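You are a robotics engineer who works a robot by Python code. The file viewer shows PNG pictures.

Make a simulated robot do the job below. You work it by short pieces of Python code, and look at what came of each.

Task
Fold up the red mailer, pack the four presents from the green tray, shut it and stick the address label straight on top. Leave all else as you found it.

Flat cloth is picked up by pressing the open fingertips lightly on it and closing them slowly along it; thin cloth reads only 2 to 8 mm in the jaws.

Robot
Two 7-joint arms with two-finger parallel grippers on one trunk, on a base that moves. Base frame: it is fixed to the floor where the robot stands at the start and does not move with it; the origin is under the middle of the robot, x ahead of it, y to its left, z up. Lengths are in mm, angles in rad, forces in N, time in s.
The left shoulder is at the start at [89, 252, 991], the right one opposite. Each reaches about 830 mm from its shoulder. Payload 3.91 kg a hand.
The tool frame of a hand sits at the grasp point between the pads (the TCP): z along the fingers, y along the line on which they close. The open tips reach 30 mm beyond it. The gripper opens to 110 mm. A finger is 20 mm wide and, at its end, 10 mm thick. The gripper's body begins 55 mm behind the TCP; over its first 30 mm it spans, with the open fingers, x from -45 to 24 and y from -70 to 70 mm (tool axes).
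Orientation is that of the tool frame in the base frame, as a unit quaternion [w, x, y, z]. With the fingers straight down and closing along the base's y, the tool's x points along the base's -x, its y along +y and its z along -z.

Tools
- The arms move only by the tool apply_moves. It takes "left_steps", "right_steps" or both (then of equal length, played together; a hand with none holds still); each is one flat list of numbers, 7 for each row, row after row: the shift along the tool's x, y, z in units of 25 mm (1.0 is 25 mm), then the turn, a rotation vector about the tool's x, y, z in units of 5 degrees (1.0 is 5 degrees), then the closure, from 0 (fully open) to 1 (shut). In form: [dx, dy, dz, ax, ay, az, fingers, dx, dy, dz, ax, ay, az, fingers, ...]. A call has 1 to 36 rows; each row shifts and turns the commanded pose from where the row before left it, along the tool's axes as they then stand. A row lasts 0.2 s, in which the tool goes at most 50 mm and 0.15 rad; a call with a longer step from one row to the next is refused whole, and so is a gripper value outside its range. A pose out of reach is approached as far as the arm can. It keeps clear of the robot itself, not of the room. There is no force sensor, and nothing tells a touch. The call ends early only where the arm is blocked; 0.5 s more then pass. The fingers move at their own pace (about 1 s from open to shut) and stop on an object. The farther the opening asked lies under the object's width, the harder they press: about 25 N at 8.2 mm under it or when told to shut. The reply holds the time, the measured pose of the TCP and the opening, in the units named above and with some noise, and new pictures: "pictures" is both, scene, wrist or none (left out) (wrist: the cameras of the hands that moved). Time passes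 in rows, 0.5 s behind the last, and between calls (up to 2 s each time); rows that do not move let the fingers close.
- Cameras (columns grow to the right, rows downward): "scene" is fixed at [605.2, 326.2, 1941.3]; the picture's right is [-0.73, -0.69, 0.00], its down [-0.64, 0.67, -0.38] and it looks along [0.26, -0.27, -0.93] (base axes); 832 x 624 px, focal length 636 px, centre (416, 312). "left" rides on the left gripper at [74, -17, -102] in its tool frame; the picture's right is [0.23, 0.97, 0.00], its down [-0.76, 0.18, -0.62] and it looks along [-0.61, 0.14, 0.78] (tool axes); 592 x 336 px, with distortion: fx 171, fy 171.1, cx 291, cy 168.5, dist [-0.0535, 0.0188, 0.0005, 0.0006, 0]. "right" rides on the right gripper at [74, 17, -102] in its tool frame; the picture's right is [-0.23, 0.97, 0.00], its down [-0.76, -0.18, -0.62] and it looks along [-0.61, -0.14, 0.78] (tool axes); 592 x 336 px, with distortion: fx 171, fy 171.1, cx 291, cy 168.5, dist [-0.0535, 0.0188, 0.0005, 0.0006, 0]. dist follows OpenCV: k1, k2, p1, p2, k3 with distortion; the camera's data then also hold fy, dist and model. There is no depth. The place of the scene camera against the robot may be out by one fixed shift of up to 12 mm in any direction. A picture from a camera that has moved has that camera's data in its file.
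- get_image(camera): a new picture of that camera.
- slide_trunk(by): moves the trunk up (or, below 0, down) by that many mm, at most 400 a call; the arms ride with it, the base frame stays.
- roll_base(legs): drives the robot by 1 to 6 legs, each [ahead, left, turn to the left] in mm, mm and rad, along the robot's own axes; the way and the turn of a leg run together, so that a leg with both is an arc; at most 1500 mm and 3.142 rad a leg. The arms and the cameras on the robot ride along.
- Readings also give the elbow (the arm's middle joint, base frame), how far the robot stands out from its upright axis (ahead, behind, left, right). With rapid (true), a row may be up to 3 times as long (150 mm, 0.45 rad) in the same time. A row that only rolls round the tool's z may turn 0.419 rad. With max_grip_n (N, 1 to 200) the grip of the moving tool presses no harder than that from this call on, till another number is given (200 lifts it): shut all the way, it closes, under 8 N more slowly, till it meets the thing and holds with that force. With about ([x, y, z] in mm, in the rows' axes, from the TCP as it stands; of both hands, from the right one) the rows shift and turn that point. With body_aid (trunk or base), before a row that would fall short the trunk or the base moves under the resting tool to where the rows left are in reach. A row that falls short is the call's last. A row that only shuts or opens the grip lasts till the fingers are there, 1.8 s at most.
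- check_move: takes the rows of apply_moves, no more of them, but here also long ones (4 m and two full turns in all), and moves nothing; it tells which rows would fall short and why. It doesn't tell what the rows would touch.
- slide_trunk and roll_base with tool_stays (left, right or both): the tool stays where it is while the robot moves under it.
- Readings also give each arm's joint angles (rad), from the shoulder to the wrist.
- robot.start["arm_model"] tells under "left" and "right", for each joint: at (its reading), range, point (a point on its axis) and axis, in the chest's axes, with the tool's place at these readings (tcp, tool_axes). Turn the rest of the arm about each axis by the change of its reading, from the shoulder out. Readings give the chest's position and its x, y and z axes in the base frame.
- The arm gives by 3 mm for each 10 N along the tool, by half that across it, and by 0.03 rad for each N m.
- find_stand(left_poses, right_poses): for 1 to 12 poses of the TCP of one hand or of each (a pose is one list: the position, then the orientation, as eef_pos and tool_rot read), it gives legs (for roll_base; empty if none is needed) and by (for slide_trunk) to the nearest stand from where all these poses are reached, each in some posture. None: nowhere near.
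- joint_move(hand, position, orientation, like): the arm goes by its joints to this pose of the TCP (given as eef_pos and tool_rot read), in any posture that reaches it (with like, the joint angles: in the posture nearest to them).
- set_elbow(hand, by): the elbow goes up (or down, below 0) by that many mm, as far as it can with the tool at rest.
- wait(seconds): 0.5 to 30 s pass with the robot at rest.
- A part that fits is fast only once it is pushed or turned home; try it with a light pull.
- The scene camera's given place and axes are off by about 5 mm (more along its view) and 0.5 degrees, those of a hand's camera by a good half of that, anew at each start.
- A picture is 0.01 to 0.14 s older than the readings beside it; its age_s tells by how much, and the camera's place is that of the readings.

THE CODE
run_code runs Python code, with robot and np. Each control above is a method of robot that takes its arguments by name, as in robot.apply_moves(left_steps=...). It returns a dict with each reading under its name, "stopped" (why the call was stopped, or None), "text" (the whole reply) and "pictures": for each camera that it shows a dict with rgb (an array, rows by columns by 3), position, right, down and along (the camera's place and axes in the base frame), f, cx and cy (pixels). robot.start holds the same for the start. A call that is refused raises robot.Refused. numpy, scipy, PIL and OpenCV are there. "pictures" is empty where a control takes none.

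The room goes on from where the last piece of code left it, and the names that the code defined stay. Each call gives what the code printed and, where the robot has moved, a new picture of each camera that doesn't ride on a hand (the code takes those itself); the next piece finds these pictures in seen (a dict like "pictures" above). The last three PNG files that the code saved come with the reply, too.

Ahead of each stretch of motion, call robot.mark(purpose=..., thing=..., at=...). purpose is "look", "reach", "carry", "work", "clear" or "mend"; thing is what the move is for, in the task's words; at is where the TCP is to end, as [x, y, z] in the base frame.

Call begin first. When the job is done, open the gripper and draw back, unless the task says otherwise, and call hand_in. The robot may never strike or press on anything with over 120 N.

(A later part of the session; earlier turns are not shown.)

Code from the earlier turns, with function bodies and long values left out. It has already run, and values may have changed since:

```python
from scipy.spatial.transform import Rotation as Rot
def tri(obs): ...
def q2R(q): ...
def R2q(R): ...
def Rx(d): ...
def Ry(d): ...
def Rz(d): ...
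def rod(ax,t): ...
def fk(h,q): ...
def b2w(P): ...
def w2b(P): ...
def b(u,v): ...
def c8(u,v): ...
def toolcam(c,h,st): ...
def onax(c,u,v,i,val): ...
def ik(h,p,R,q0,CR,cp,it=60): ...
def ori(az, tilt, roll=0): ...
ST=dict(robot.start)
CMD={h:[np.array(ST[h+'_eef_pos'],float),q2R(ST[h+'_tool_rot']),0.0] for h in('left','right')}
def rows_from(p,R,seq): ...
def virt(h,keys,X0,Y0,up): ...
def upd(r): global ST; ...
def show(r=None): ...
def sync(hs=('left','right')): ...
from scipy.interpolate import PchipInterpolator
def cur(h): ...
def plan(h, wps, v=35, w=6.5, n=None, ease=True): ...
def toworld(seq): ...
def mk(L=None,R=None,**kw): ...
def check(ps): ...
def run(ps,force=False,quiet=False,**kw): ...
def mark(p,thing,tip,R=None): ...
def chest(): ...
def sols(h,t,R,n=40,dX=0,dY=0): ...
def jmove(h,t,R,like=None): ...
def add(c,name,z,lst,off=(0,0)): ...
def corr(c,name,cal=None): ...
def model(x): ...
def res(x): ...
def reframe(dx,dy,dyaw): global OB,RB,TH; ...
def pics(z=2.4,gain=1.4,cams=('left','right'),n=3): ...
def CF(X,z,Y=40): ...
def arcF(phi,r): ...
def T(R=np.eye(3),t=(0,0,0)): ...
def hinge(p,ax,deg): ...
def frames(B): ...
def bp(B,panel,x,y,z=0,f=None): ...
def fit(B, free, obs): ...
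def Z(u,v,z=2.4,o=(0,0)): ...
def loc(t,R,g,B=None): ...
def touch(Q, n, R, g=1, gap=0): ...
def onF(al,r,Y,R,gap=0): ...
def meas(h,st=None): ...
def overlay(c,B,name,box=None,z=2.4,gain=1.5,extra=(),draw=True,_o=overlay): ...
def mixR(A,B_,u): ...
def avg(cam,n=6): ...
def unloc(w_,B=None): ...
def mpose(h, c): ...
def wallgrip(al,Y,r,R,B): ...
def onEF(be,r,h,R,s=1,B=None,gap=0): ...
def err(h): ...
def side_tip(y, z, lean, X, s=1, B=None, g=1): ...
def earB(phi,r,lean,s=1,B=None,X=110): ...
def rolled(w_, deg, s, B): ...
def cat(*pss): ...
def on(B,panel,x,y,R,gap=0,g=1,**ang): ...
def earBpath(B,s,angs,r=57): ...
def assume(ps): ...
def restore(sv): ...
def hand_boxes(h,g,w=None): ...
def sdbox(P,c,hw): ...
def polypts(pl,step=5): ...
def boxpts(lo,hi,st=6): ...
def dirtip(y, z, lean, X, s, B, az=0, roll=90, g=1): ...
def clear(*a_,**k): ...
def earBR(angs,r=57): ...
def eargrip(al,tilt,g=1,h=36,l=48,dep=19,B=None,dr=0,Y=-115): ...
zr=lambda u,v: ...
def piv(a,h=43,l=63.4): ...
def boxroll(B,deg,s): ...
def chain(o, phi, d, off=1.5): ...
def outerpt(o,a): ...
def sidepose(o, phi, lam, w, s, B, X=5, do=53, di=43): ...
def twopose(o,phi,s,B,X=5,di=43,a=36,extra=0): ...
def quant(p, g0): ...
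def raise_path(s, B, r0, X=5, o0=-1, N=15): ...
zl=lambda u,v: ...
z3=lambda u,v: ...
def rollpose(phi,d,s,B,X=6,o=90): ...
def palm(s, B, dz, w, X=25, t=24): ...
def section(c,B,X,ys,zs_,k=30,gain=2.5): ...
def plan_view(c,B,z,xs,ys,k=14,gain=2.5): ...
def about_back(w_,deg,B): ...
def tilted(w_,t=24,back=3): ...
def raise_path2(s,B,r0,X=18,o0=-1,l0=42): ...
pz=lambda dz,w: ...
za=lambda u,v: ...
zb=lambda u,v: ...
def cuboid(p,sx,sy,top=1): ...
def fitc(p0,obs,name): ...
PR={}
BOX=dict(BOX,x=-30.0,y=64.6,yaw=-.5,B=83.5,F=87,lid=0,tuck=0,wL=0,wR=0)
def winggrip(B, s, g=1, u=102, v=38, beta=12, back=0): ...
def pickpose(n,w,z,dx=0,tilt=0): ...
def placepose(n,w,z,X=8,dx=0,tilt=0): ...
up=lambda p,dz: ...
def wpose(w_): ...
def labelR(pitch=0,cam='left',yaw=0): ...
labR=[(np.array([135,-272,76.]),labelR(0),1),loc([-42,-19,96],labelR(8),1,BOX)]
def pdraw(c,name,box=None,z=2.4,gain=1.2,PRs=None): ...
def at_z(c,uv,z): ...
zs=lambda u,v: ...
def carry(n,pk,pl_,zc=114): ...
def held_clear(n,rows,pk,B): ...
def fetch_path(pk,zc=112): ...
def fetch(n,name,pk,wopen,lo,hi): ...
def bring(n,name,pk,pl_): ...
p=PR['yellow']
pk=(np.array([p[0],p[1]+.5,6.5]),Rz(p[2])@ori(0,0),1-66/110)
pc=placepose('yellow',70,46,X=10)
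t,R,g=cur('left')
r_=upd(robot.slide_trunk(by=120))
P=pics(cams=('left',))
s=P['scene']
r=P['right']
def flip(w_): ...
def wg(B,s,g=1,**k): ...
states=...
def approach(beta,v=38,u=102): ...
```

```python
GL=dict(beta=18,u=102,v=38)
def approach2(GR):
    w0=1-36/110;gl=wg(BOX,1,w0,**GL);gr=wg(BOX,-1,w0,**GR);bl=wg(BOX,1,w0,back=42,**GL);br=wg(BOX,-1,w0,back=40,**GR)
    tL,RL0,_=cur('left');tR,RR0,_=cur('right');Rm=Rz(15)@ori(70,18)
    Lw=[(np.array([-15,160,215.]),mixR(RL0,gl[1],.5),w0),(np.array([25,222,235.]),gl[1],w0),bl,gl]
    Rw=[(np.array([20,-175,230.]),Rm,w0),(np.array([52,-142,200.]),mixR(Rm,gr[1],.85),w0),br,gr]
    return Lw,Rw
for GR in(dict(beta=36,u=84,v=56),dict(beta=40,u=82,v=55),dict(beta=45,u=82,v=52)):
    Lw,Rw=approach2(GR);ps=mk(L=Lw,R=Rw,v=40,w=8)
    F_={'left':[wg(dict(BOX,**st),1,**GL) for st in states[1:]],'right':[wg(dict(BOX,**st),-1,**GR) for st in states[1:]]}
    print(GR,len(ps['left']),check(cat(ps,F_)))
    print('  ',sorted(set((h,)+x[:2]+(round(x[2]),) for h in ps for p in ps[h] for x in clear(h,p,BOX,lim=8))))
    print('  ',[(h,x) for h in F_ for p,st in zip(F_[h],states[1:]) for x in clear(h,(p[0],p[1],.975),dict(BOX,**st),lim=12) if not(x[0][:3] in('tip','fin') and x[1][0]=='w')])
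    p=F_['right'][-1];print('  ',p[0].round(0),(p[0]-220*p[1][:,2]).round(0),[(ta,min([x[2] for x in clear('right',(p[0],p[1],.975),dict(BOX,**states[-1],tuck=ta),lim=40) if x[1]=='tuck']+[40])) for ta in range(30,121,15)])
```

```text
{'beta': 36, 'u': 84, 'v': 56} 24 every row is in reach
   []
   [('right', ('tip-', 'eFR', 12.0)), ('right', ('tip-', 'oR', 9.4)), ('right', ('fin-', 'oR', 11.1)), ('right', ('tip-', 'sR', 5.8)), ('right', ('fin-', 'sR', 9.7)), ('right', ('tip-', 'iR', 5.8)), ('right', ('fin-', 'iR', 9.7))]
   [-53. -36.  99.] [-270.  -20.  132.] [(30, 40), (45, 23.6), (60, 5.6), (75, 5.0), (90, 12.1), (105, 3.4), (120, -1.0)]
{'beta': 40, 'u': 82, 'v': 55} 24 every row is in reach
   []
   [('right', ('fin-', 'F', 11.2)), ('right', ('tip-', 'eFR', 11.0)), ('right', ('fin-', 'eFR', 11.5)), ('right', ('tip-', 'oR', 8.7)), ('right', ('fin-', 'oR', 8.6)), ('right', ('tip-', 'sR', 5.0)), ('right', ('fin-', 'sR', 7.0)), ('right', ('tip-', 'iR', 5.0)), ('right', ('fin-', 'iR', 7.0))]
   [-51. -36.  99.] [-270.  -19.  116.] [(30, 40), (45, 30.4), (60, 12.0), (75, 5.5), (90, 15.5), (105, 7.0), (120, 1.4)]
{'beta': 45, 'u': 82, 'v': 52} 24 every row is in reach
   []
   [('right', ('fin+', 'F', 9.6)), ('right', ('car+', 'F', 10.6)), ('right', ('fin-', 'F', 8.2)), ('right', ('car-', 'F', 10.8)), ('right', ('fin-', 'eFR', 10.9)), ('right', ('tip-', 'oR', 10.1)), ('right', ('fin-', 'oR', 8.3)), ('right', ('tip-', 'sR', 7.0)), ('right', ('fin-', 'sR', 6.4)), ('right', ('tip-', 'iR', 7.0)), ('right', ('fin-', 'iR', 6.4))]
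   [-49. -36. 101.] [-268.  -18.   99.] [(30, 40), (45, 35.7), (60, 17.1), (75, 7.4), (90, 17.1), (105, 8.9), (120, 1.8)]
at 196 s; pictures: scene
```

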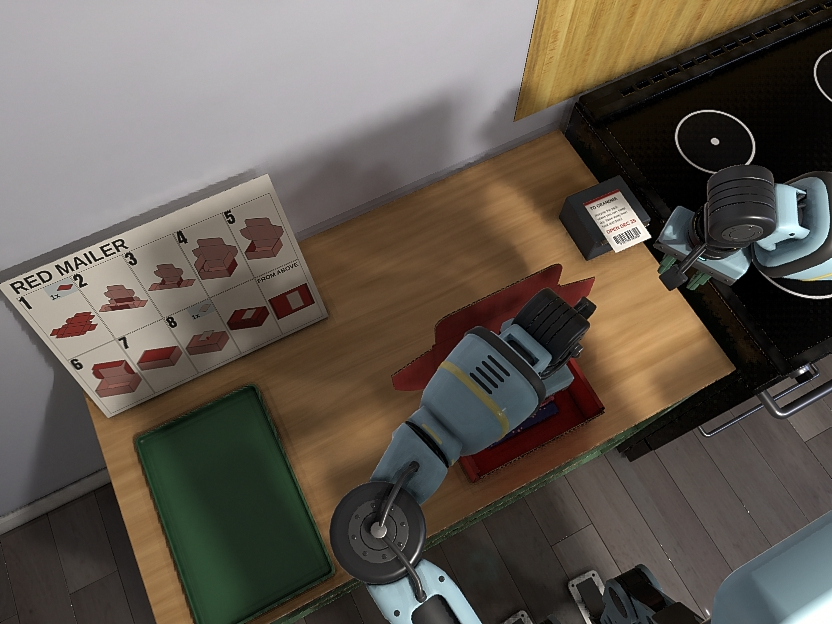

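```python
GR=dict(beta=41,u=83,v=54)
def tuckpose(eps,tau,t,w,B,Y=70,do=52,di=42,gap=0):
    # front finger on the outside of the tuck; eps = lid's opening angle, t = hand tilted toward the robot
    rad=np.radians;H=np.array([76+78.5*np.cos(rad(B['B'])),1.6+78.5*np.sin(rad(B['B']))]);C=H+148.5*np.array([-np.cos(rad(eps)),np.sin(rad(eps))])
    ps_=rad(eps-tau);dv=np.array([-np.cos(ps_),np.sin(ps_)]);n=np.array([np.sin(ps_),np.cos(ps_)]);c=np.array([np.cos(rad(t)),np.sin(rad(t))])
    tip=C+do*dv+(1.2+gap)*n+(w/2+10)*c if eps-tau>-t else C+di*dv+(1.2+gap)*n+w/2*c
    return loc([tip[0],Y,tip[1]],ori(0,t,90),1-w/110,B)
def lidpose(eps,t,w,B,a=40,Y=70,gap=0):
    # rear finger on the lid, a from the tuck's crease
    rad=np.radians;H=np.array([76+78.5*np.cos(rad(B['B'])),1.6+78.5*np.sin(rad(B['B']))]);Q=H+(148.5-a)*np.array([-np.cos(rad(eps)),np.sin(rad(eps))])+(1.2+gap)*np.array([np.sin(rad(eps)),np.cos(rad(eps))])
    tip=Q-w/2*np.array([np.cos(rad(t)),np.sin(rad(t))]);return loc([tip[0],Y,tip[1]],ori(0,t,90),1-w/110,B)
Lw,Rw=approach2(GR);psA=mk(L=Lw,R=Rw,v=40,w=8);psA={h:[(a,b,1-36/110) for a,b,c in p] for h,p in psA.items()}
F_={'left':[wg(dict(BOX,**st),1,**GL) for st in states[1:]],'right':[wg(dict(BOX,**st),-1,**GR) for st in states[1:]]}
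BE=dict(BOX,**states[-1]);e0=180-89.5-46
lb_=wg(BE,1,.8,back=45,**GL);t0=tuckpose(e0,0,0,53,BE,gap=12)
L2=[lb_,(lb_[0]+[-5,55,45],mixR(lb_[1],t0[1],.4),.8),(t0[0]+[0,40,15],mixR(lb_[1],t0[1],.85),.6),t0]+[tuckpose(e0,ta,t,53,BE) for ta,t in((50,4),(106,8.5))]
R2=[F_['right'][-1]]*6
L3=[tuckpose(e0,106,8.5,53,BE),tuckpose(20,106,33,53,BE),lidpose(0,12,75,BE)]
rb_=wg(BE,-1,.8,back=50,**GR);R3=[(rb_[0]+[0,-10,10],rb_[1],.8),(np.array([-50,-200,110.]),mixR(rb_[1],labelR(0),.7),.8),(np.array([80,-272,80.]),labelR(0),.8)]
ch={'left':psA['left'][1::3]+F_['left']+L2+L3,'right':psA['right'][1::3]+F_['right']+R2+R3};print(len(ch['left']),check(ch))
mark('reach','wings of the red mailer lid',Lw[-1][0],Lw[-1][1])
run(psA)
P=pics();s=P['scene'];l=P['left'];r=P['right']
overlay(l,BOX,'a.png',gain=1.4);overlay(r,BOX,'b.png',gain=1.4)
```

```text
25 left hand would fall short: row 18, 19, 20 (row 18: joint 4 at its end (1 is at the shoulder); short by 83.0 mm and 0.768 rad; another posture of the arm reaches the last pose; with body_aid the robot looks for a place from which the rows are in reach)
left tip [ 68.5 208.2 182.3] err [ 0.9 -0.   1.3] rot [-0.1  0.2 -0.2] open 35.8 q [1.838, 0.541, -1.497, 1.22, -1.285, 1.529, -0.894] elb [-161.  443.  372.]
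right tip [ 62.7 -95.6 165.2] err [-0.2  1.   3. ] rot [ 0.3 -0.1  0. ] open 35.8 q [1.445, 0.623, -1.007, 1.316, 1.819, -1.445, -0.925] elb [-192. -380.  277.]
t 201.4 stopped None
at 201 s; pictures: scene, a.png, b.png
```

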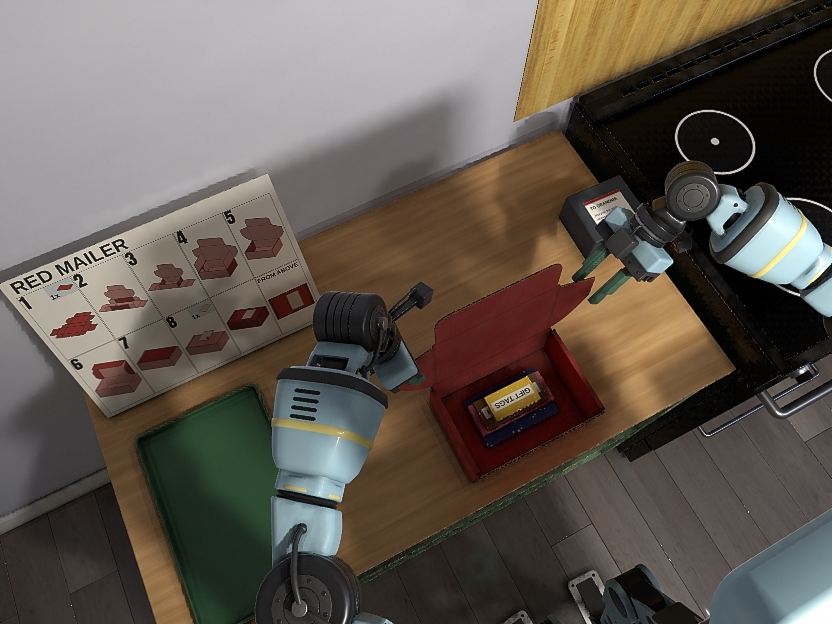

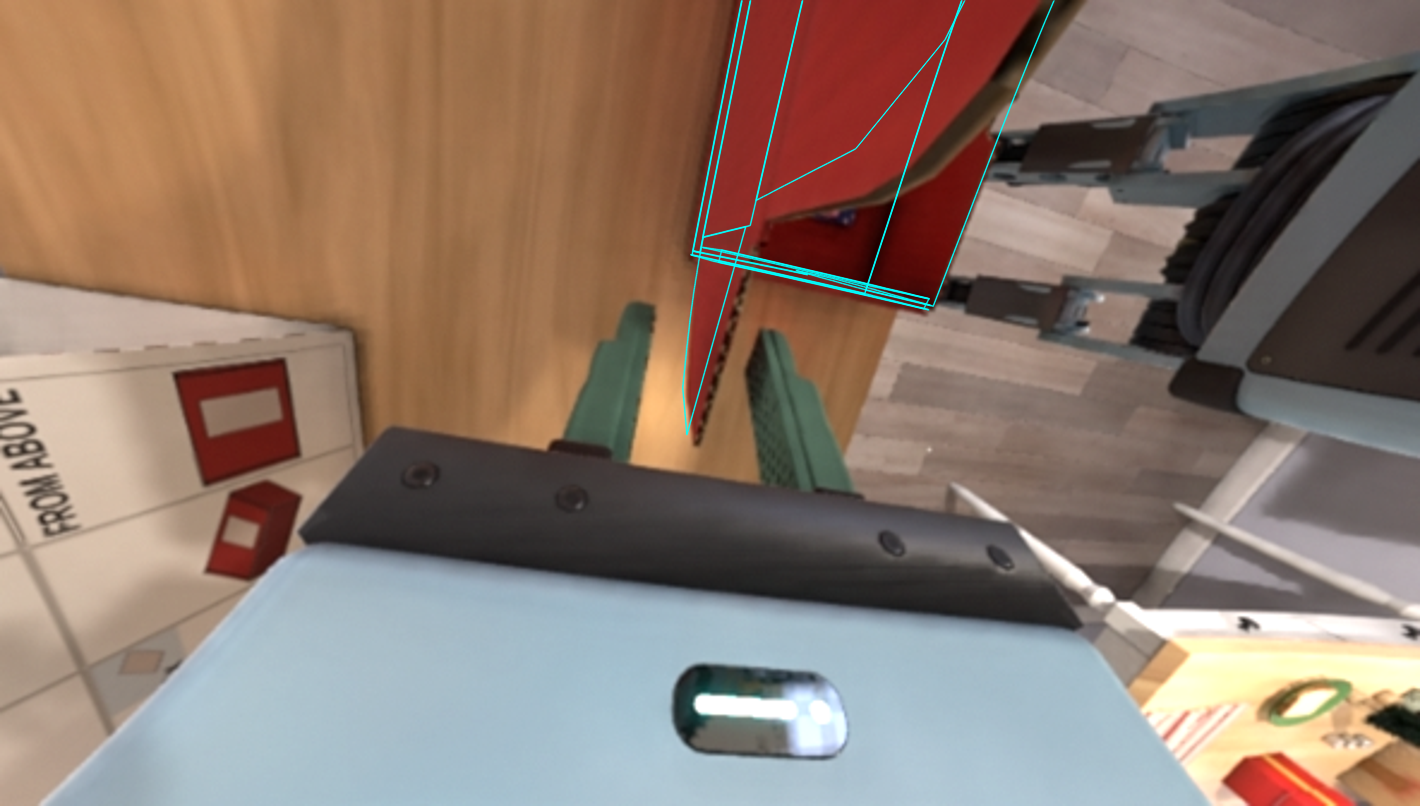

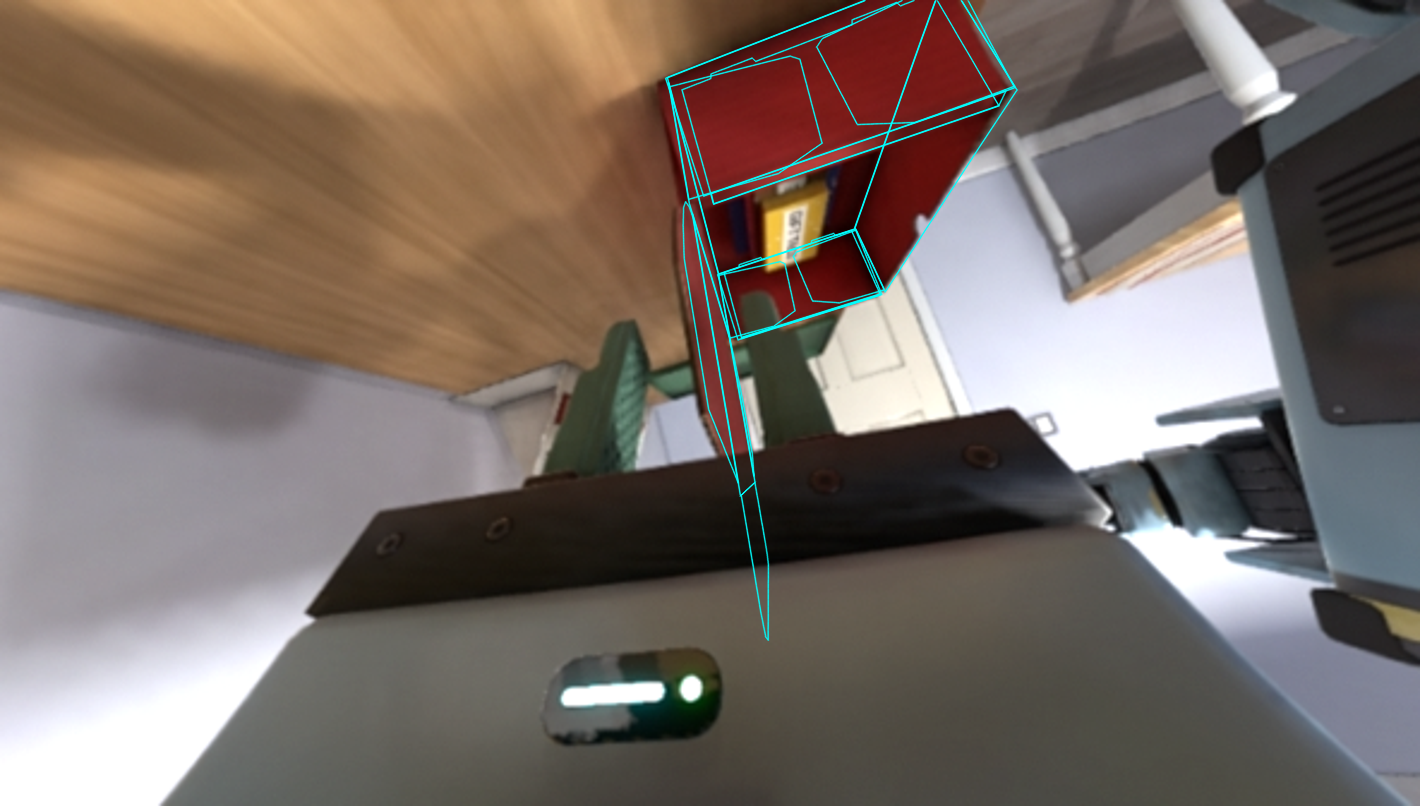

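```python
def pivot(w_,axis,deg,d=220):
    Wp=w_[0]-d*w_[1][:,2];M=rod(np.array(axis,float),np.radians(deg));return (Wp+M@(w_[0]-Wp),M@w_[1],w_[2])
def from_wrist(Wp,R,g): return (np.array(Wp,float)+220*R[:,2],R,g)
gw=1-24/110
a1=pivot(wg(BE,1,gw,back=17,**GL),(0,1,0),9);a2=pivot(a1,(0,0,1),10)
t0=tuckpose(e0,0,0,53,BE,gap=12)
for name,L2 in dict(
  A=[a1,a2,from_wrist((-205,212,315),Rz(6)@ori(0,42,125),gw),from_wrist((-115,205,415),ori(0,12,95),gw),t0],
  B=[a1,a2,from_wrist((-215,205,285),Rz(8)@ori(0,46,150),gw),from_wrist((-140,215,385),ori(0,20,105),gw),t0]).items():
    sv={h:list(CMD[h]) for h in CMD};assume(F_);pp=plan('left',L2,v=36,w=8);restore(sv)
    print(name,len(pp),[w[0].round(0) for w in L2])
    print('  ',sorted(set((i,)+x[:2]+(round(x[2]),) for i,p in enumerate(pp) for x in clear('left',p,BE,lim=7))))
    tl=[tuckpose(e0,ta,t,53,BE) for ta,t in((50,4),(106,8.5))]+L3[1:]
    print('  ',check({'left':F_['left']+pp+tl,'right':F_['right']+[F_['right'][-1]]*(len(pp)+2)+R3[:2]}))
lp=loc([-42,-19,96],labelR(8),1,BOX)
print(check({'left':F_['left']+pp[::2]+tl+[up(tl[-1],60)]*4,'right':F_['right']+[F_['right'][-1]]*(len(pp[::2])+2)+R3+[labR[0],(np.array([40,-200,110.]),labelR(4),1),lp]}))
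```

```text
A 22 [array([-85., 167., 103.]), array([-88., 198., 103.]), array([-59., 227., 152.]), array([-69., 205., 200.]), array([-50., 135., 230.])]
   [(0, 'tip+', 'wL', 2), (0, 'tip-', 'wL', 6), (1, 'tip+', 'wL', 3), (19, 'tip+', 'tuck', 0), (20, 'tip+', 'tuck', 5)]
   every row is in reach
B 21 [array([-85., 167., 103.]), array([-88., 198., 103.]), array([-58., 227., 132.]), array([-65., 215., 178.]), array([-50., 135., 230.])]
   [(0, 'tip+', 'wL', 2), (0, 'tip-', 'wL', 6), (1, 'tip+', 'wL', 3), (18, 'fin+', 'tuck', 6), (18, 'tip+', 'tuck', -5), (19, 'tip+', 'tuck', 4)]
   every row is in reach
every row is in reach
at 201 s; pictures: scene
```

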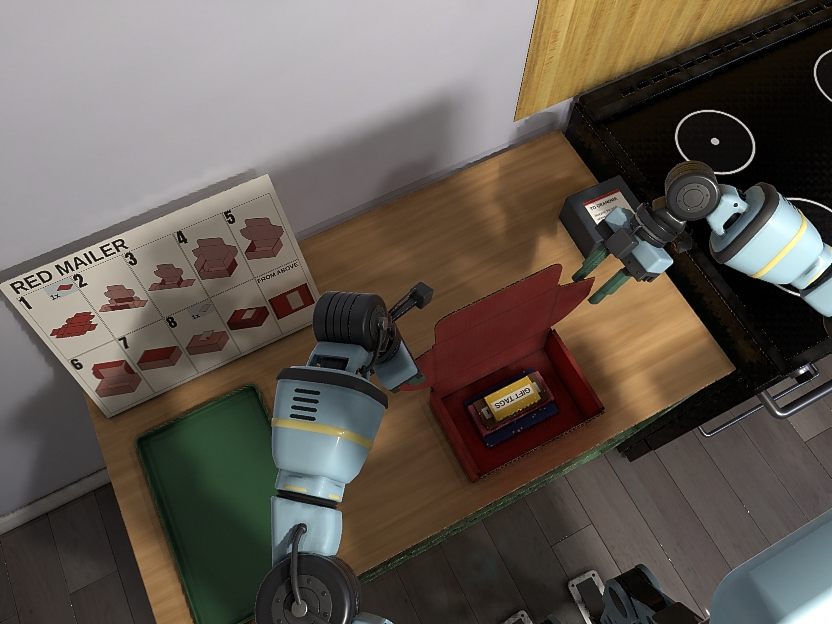

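```python
signL=l
gl=wg(BOX,1,1,**GL);gr=wg(BOX,-1,1,**GR)
K=np.array([[0,0,83.5,0],[12.6,96,83.5,0],[14,96.5,87,5],[16,96,89.5,16],[21,95,89.5,46]])
f_=PchipInterpolator(K[:,0],K[:,1:]);us=np.r_[.6,np.arange(1.5,20,1.),20.4,21]
sts=[dict(wL=float(w),wR=float(w),B=float(b),lid=float(li)) for w,b,li in f_(us)]
us=np.r_[.5,np.linspace(1.3,12.6,14),np.linspace(13.4,20.4,8),21]
f_=interp=lambda u:[np.interp(u,K[:,0],K[:,i]) for i in(1,2,3)]
sts=[dict(zip(('wL','B','lid'),map(float,f_(u)))) for u in us];sts=[dict(s_,wR=s_['wL']) for s_ in sts]
psF={'left':[wg(dict(BOX,**st),1,**GL) for st in sts],'right':[wg(dict(BOX,**st),-1,**GR) for st in sts]}
print(max(np.degrees(Rot.from_matrix(a[1].T@b[1]).magnitude()) for a,b in zip(psF['left'],psF['left'][1:])))
mark('work','fold in the wings and lower the lid of the red mailer',psF['left'][-1][0],psF['left'][-1][1])
run({'left':[gl],'right':[gr]},quiet=True,max_grip_n=200);print(ST['left_opening'],ST['right_opening'])
if 1<ST['left_opening']<6 and 1<ST['right_opening']<6: run(psF)
P=pics();s=P['scene'];l=P['left'];r=P['right']
overlay(l,BE,'a.png',gain=1.4);overlay(r,BE,'b.png',gain=1.6)
overlay(s,BE,'c.png',box=(380,280,690,540),z=4,gain=1.5)
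```

```text
6.7546226908768565
2.4 2.3
left tip [-52.5 166.7 129. ] err [-0.9 -1.3  4.2] rot [-0.  -0.5  0.1] open 2.4 q [2.094, 0.269, -2.416, 2.388, -2.848, 1.695, 2.531] elb [-143.  365.  432.]
right tip [-51.5 -35.8 103.5] err [-0.4  1.4  3.4] rot [ 0.9 -0.5 -0.4] open 2.3 q [1.22, 0.417, -1.883, 2.1, -0.679, -1.904, 1.819] elb [-210. -318.  179.]
t 207.4 stopped None
at 207 s; pictures: scene, a.png, b.png, c.png
```

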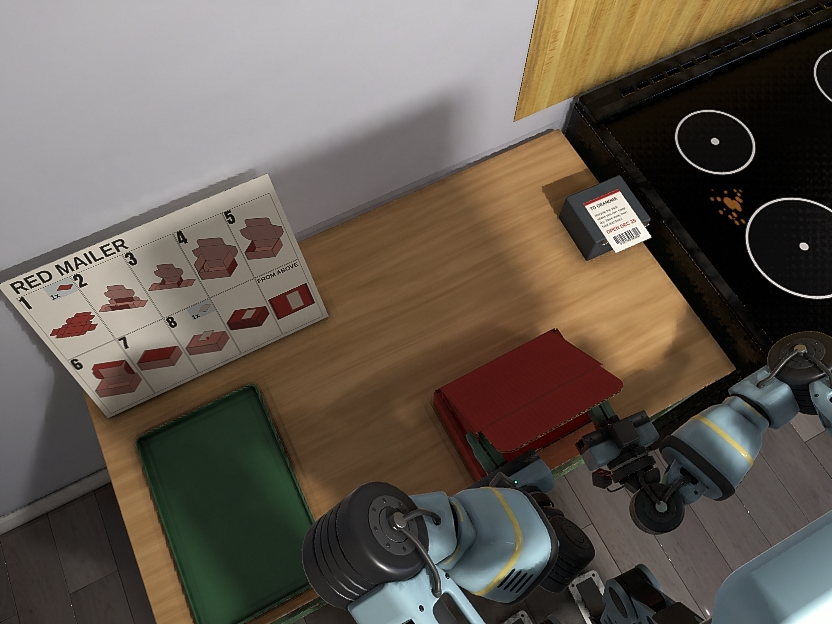

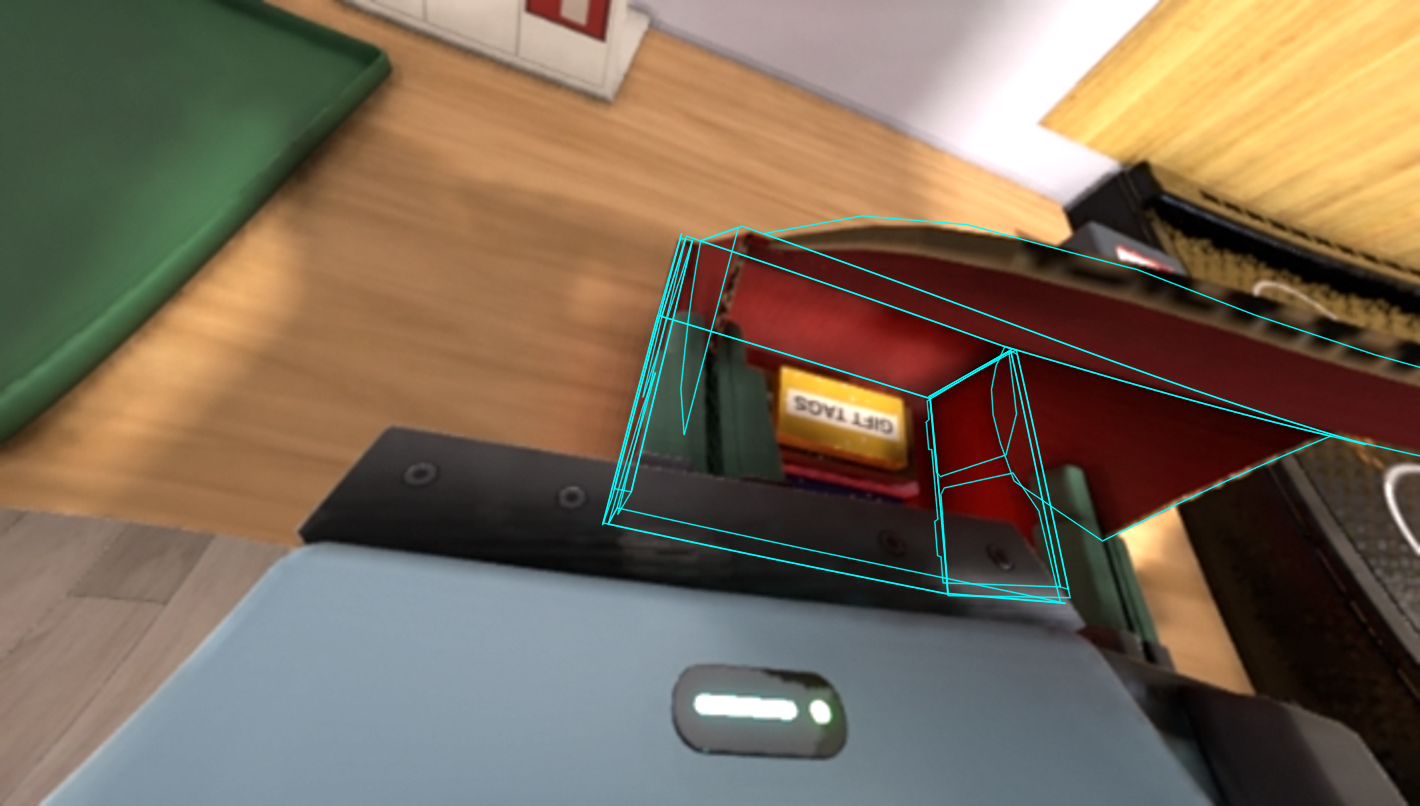

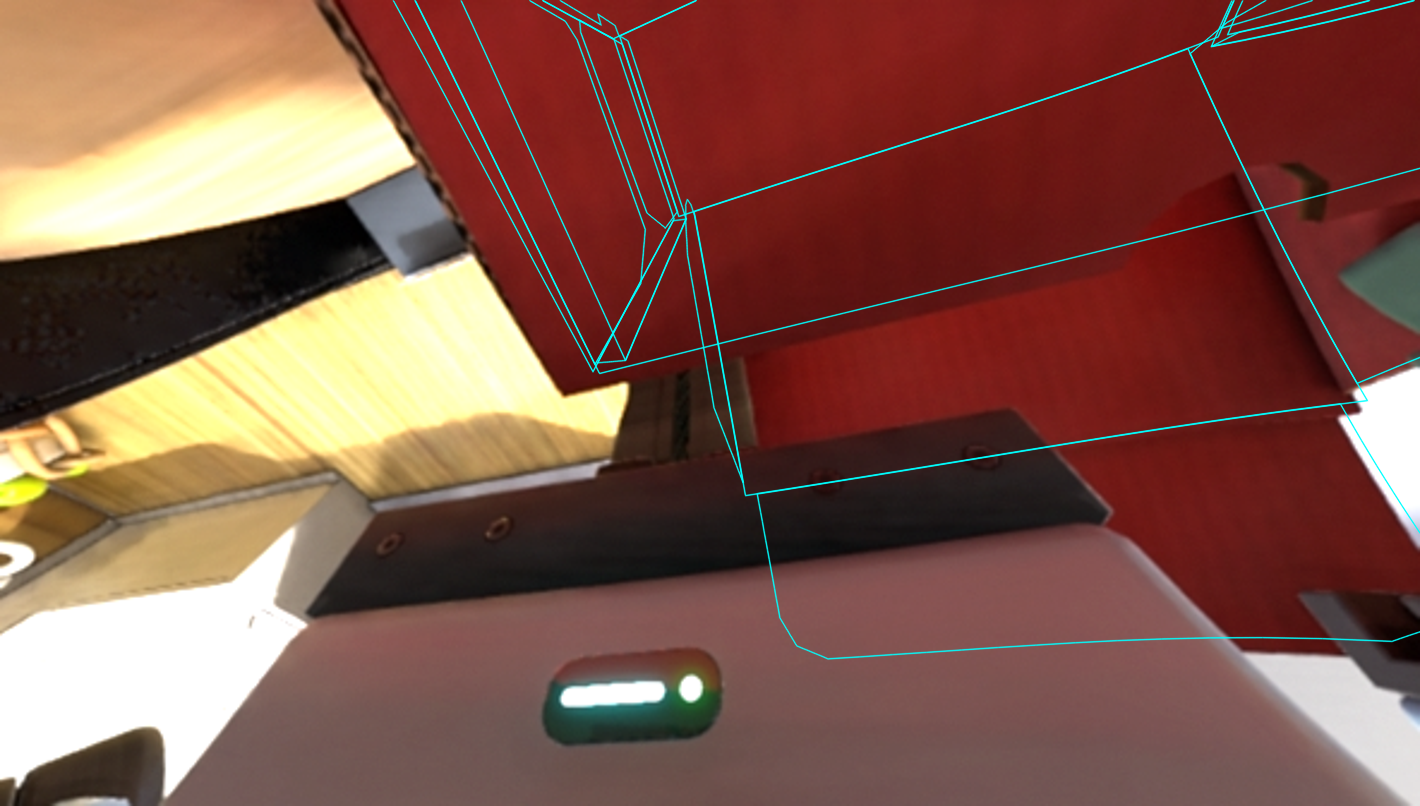

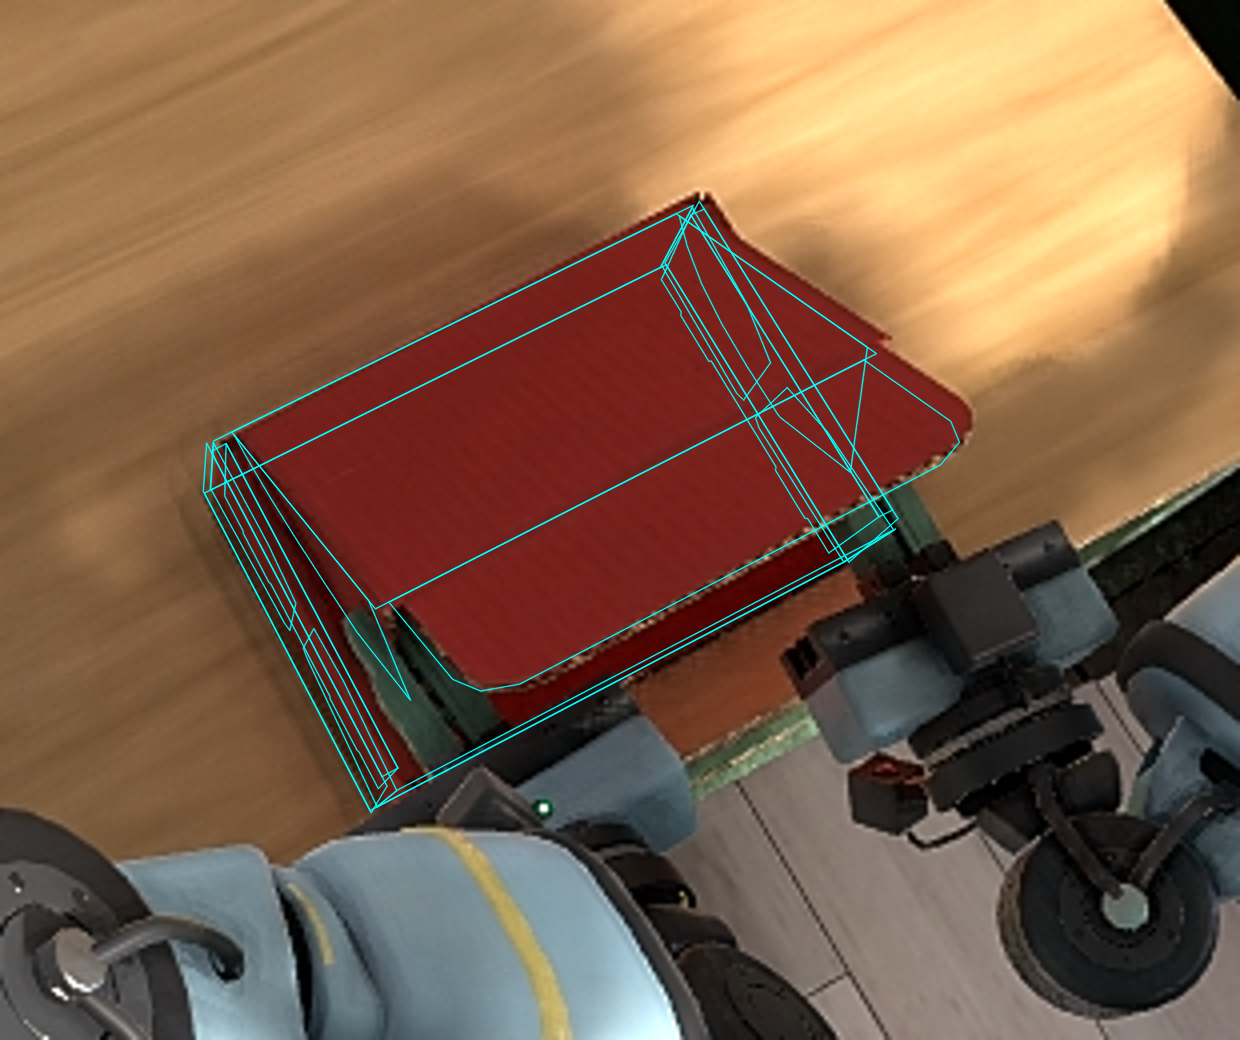

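```python
zs=lambda u,v:Z(u,v,4,(380,280))
obs=[(s,'lid',(303,-106.5),zs(892,339)),(s,'B',(154.5,-115),zs(698,194)),(s,'B',(154.5,115),zs(213,438)),(s,'floor',(77,118),zs(204,493)),(s,'tuck',(369,-96),zs(973,425)),(s,'tuck',(369,96),zs(482,690)),
(r,'F',(-154.4,-115),zr(565,395)),(r,'lid',(303,106.5),zr(1362,410)),(l,'wR',(272,-176),zr(1102,541)),(l,'lid',(303,106.5),zr(750,233))]
Bf=fit(BE,['x','y','yaw','B','lid'],obs)
overlay(l,Bf,'a.png',box=(250,80,470,250),z=5.5,gain=3,draw=False)
overlay(s,Bf,'b.png',box=(420,370,520,490),z=8,gain=3,draw=False)
overlay(s,Bf,'c.png',box=(380,280,690,540),z=4,gain=1.5)
```

```text
{'x': -38.1, 'y': 62.2, 'yaw': 0.1, 'B': 83.5, 'lid': 52.0} res [3.7 2.1 1.6 4.9 3.4 2.1 5.1 3.1 1.5 1. ]
at 207 s; pictures: a.png, b.png, c.png
```

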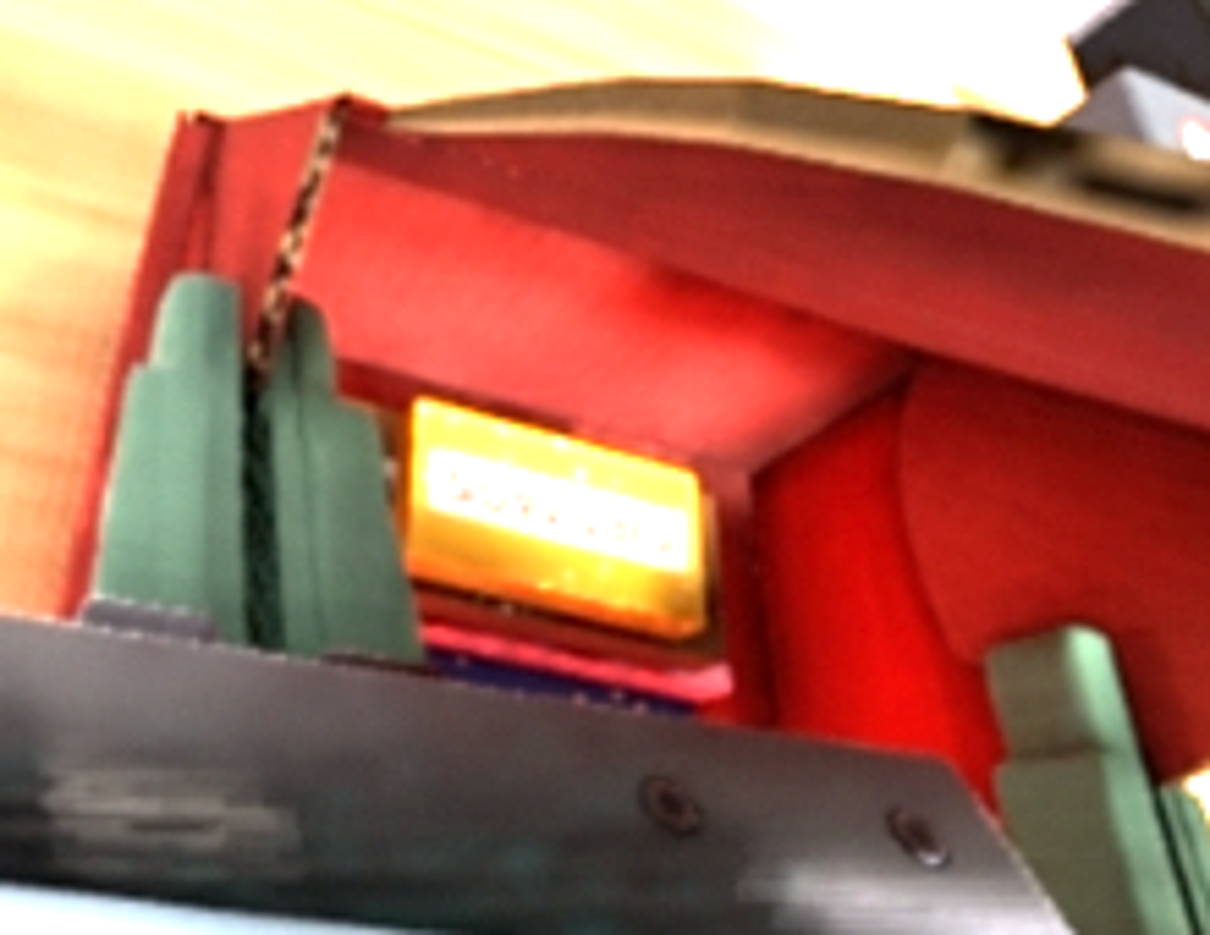

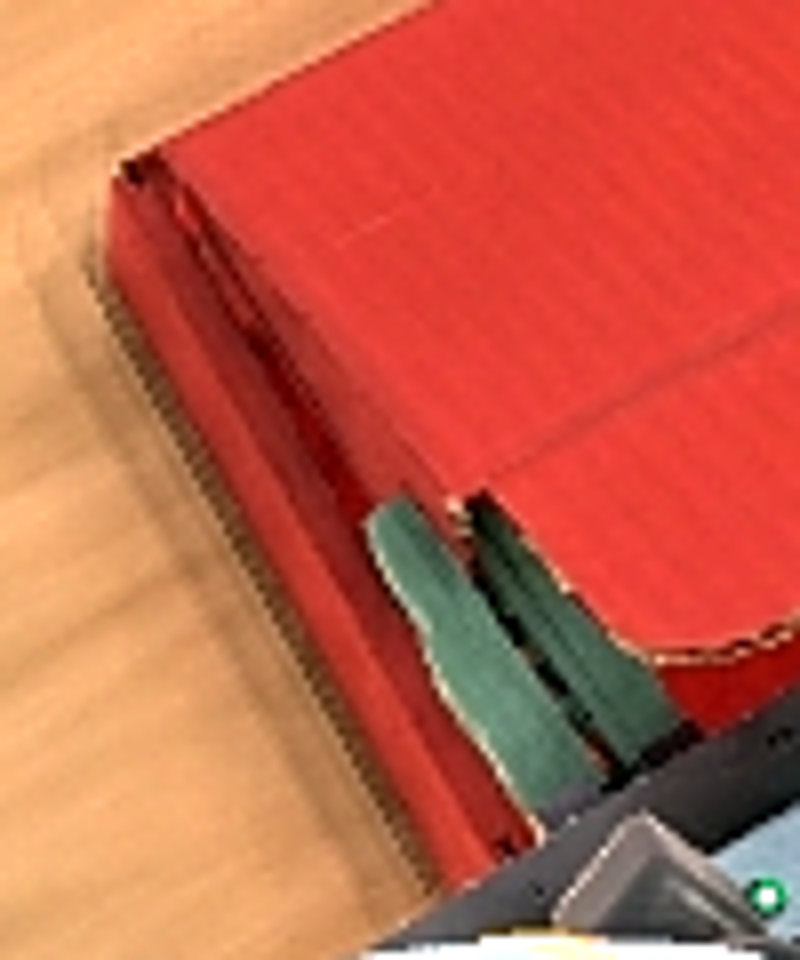

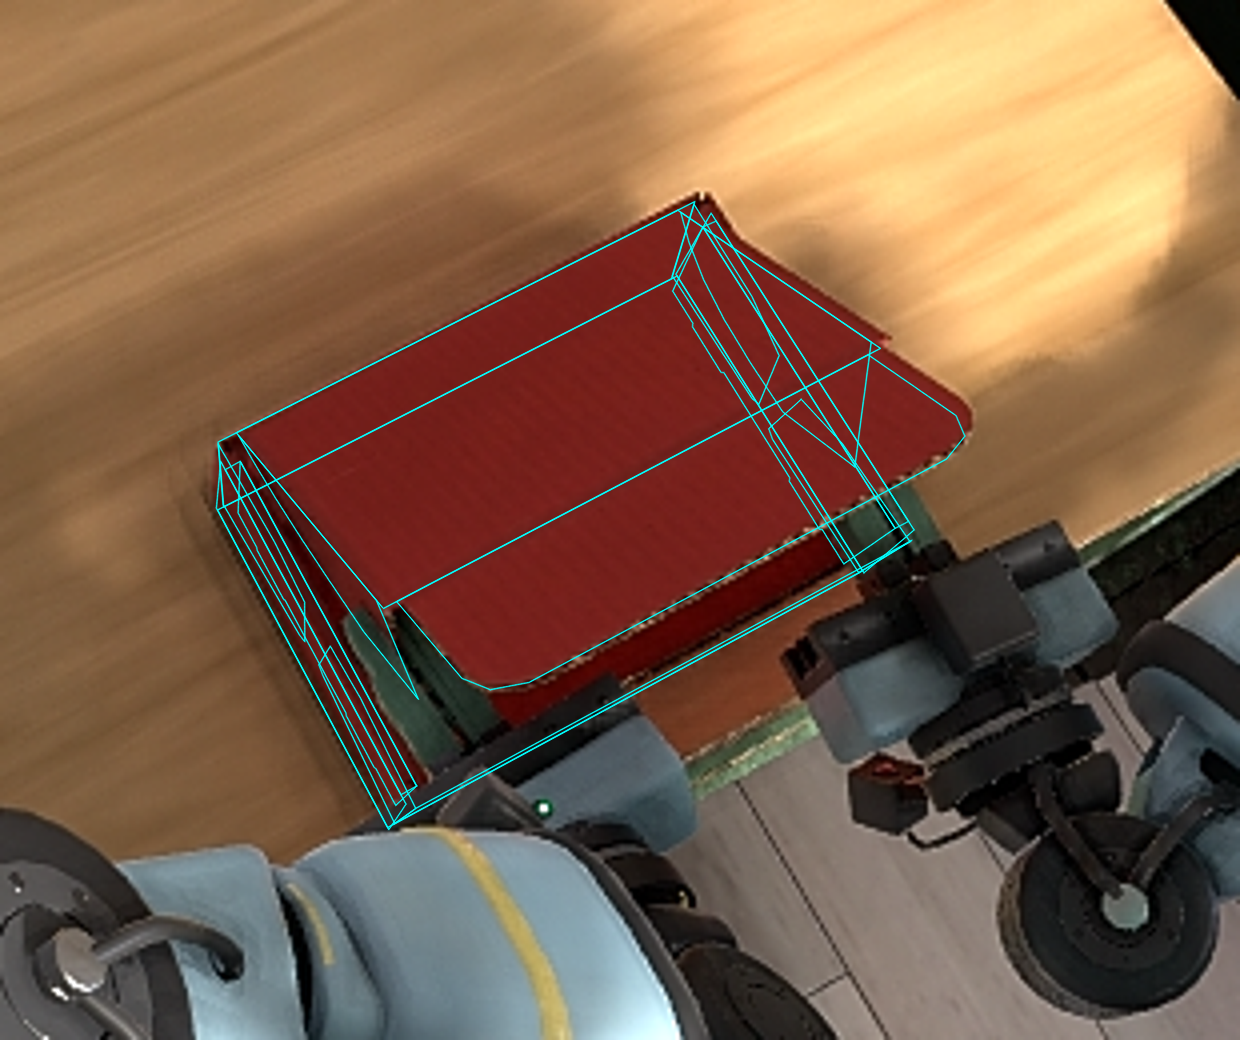

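```python
zb_=lambda u,v:Z(u,v,8,(420,370));zc=lambda u,v:Z(u,v,5.5,(250,80))
obs=[(s,'lid',(303,-106.5,-1.2),zs(892,339)),(s,'B',(154.5,-115,-1.2),zs(698,194)),(s,'B',(154.5,115),zb_(122,165)),(s,'floor',(77,119,-1),zb_(105,258)),(s,'tuck',(369,-96,-1),zs(973,425)),(s,'tuck',(369,96),zs(482,688)),(s,'lid',(303,106.5),zb_(458,500)),(s,'oL',(-77,197,-1),zs(385,797)),
(l,'wR',(272,-176),zr(1102,541)),(l,'lid',(303,106.5),zc(343,103)),(l,'oL',(77,197),zc(186,117)),(l,'floor',(74.8,-110,1.2),zc(752,475)),(r,'lid',(303,106.5),zr(1362,410))]
Bf=fit(BE,['x','y','yaw','z','roll','pitch','B','lid'],obs)
Bf=fit(BE,['x','y','yaw','z','roll','lid'],obs)
overlay(s,Bf,'c.png',box=(380,280,690,540),z=4,gain=1.5);overlay(r,Bf,'b.png',gain=1.6)
print(clear('right',meas('right')+(.975,),Bf,lim=10),[(ta,min([x[2] for x in clear('right',meas('right')+(.975,),dict(Bf,tuck=ta),lim=40) if x[1]=='tuck']+[40])) for ta in range(45,121,15)])
```

```text
{'x': -30.4, 'y': 60.8, 'yaw': 0.1, 'z': -3.4, 'roll': -0.4, 'pitch': -2.6, 'B': 86.8, 'lid': 46.1} res [3.  1.2 0.1 1.4 2.9 2.3 1.2 3.5 3.3 0.9 1.1 1.2 2.7]
{'x': -31.2, 'y': 60.5, 'yaw': 0.3, 'z': -0.9, 'roll': -0.5, 'lid': 45.4} res [3.  1.6 0.8 1.9 2.5 2.  1.2 3.8 4.3 0.8 1.5 1.  2.7]
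[('tip+', 'wR', 3.6), ('fin+', 'wR', 3.8), ('tip-', 'wR', -4.2), ('fin-', 'wR', -4.1)] [(45, 29.3), (60, 10.9), (75, 7.9), (90, 15.1), (105, 4.5), (120, -1.6)]
at 207 s; pictures: c.png, b.png
```

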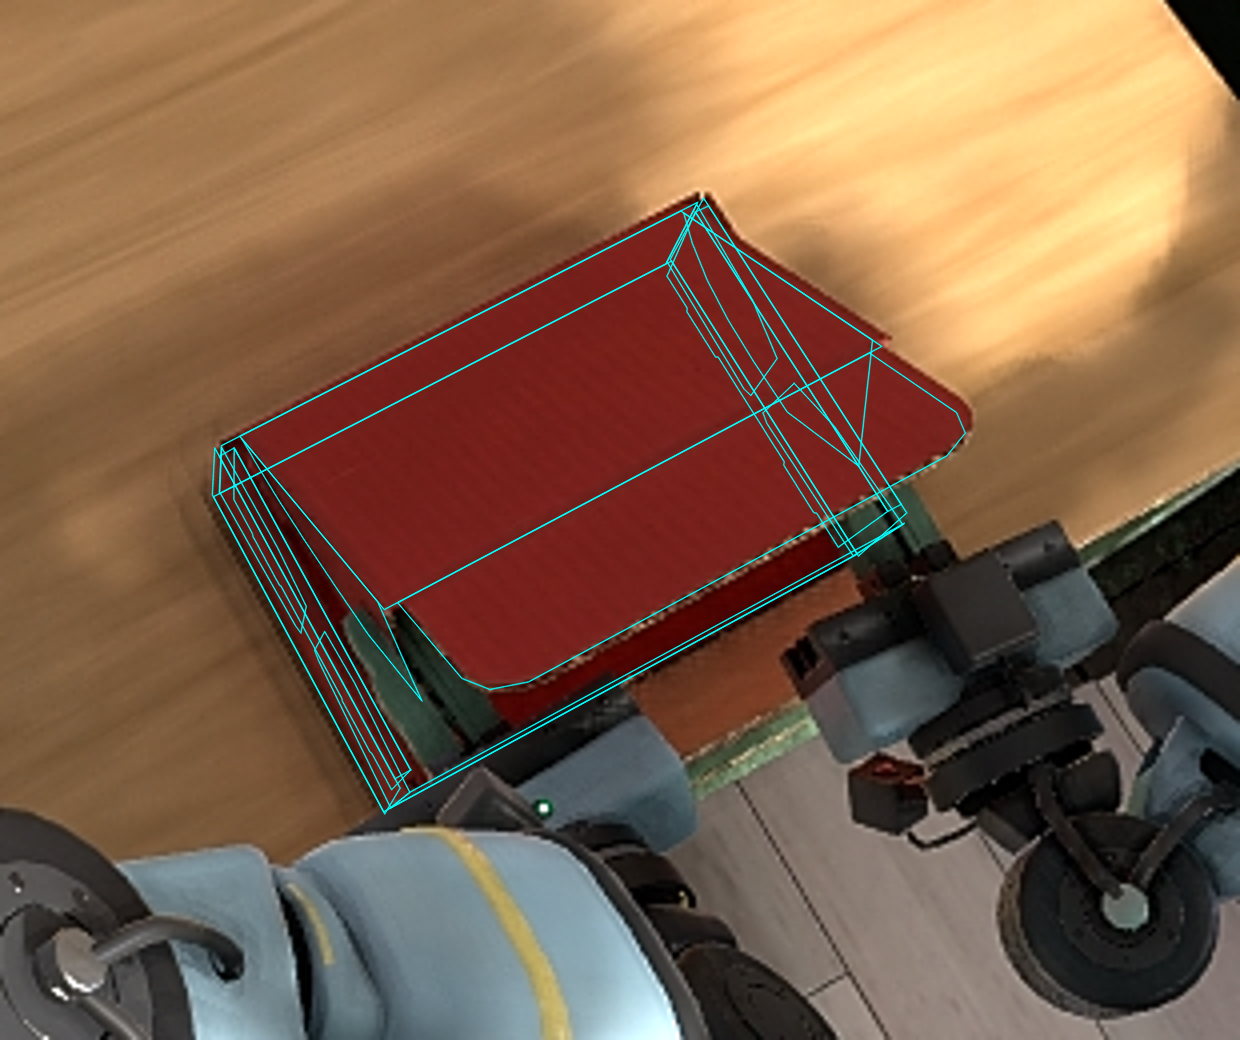

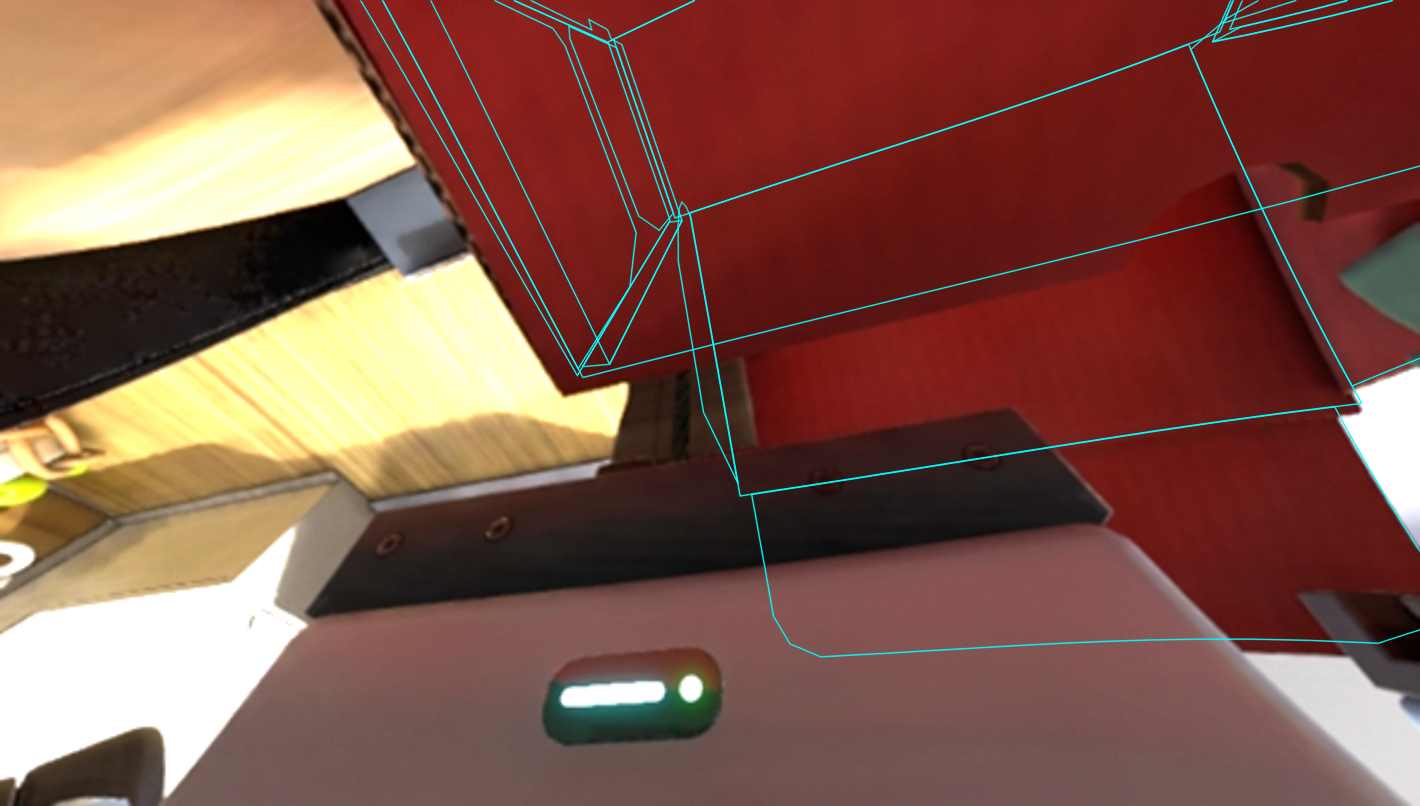

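```python
BE0=dict(BE);BE=dict(BE,x=-30,y=63,yaw=0,B=89,lid=45.5);e0=45.5
t0=tuckpose(e0,0,0,53,BE,gap=8)
L2=[a1,a2,from_wrist((-205,214,322),Rz(6)@ori(0,42,125),gw),from_wrist((-110,208,445),ori(0,12,95),gw),(t0[0]+[0,22,10],t0[1],gw),t0]
pp=plan('left',L2,v=38,w=8);N=len(pp);pp=[(a,b,gw if i<N-9 else t0[2]) for i,(a,b,c) in enumerate(pp)]
print(N,sorted(set((i,)+x[:2]+(round(x[2]),) for i,p in enumerate(pp) for x in clear('left',p,dict(BE,wL=89),lim=7))))
taus=[0,10,22,34,46,58,70,82,93,101,105]
fold=[tuckpose(e0,ta,7*ta/105,53,BE) for ta in taus]
for p,ta in zip(fold,taus): print(ta,p[0].round(0),clear('left',p,dict(BE,tuck=ta),lim=6))
t,R,g=cur('left');print(check({'left':pp+fold}))
mark('reach','tuck flap of the red mailer',t0[0],t0[1])
run({'left':[(t,R,gw)]},quiet=True);run({'left':pp})
P=pics();s=P['scene'];l=P['left'];r=P['right']
overlay(l,dict(BE,wL=89),'a.png',gain=1.4);overlay(r,dict(BE,wL=89),'b.png',gain=1.6)
```

```text
23 [(0, 'tip-', 'wL', 6), (2, 'tip+', 'wL', 3)]
0 [-56. 133. 224.] [('tip+', 'tuck', -0.3)]
10 [-62. 133. 218.] [('tip+', 'tuck', -0.3)]
22 [-67. 133. 209.] [('tip+', 'tuck', -0.3)]
34 [-71. 133. 199.] [('tip+', 'tuck', -0.3)]
46 [-72. 133. 189.] [('tip+', 'tuck', -0.3)]
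58 [-72. 133. 180.] [('tip-', 'lid', 3.7), ('tip+', 'tuck', -0.3)]
70 [-69. 133. 172.] [('tip-', 'lid', 1.0), ('tip+', 'tuck', -0.3)]
82 [-65. 133. 165.] [('tip-', 'lid', -1.5), ('tip+', 'tuck', -0.3)]
93 [-60. 133. 159.] [('tip-', 'lid', -0.4), ('tip+', 'tuck', -0.3)]
101 [-55. 133. 155.] [('tip-', 'lid', 0.5), ('tip+', 'tuck', -0.3)]
105 [-53. 133. 154.] [('tip-', 'lid', -0.2), ('tip+', 'tuck', -0.3)]
every row is in reach
left tip [-50.7 132.1 229.8] err [-0.7 -1.   0.3] rot [ 0.1 -0.1 -0.1] open 53.6 q [2.372, 0.401, -1.983, 1.772, -1.129, 1.311, -0.37] elb [-183.  404.  518.]
right tip [-52.  -35.  102.7] err [-0.9  2.   2.9] rot [0.2 0.2 0.1] open 2.4 q [1.23, 0.419, -1.881, 2.11, -0.67, -1.902, 1.801] elb [-208. -317.  181.]
t 213.1 stopped None
at 213 s; pictures: scene, a.png, b.png
```

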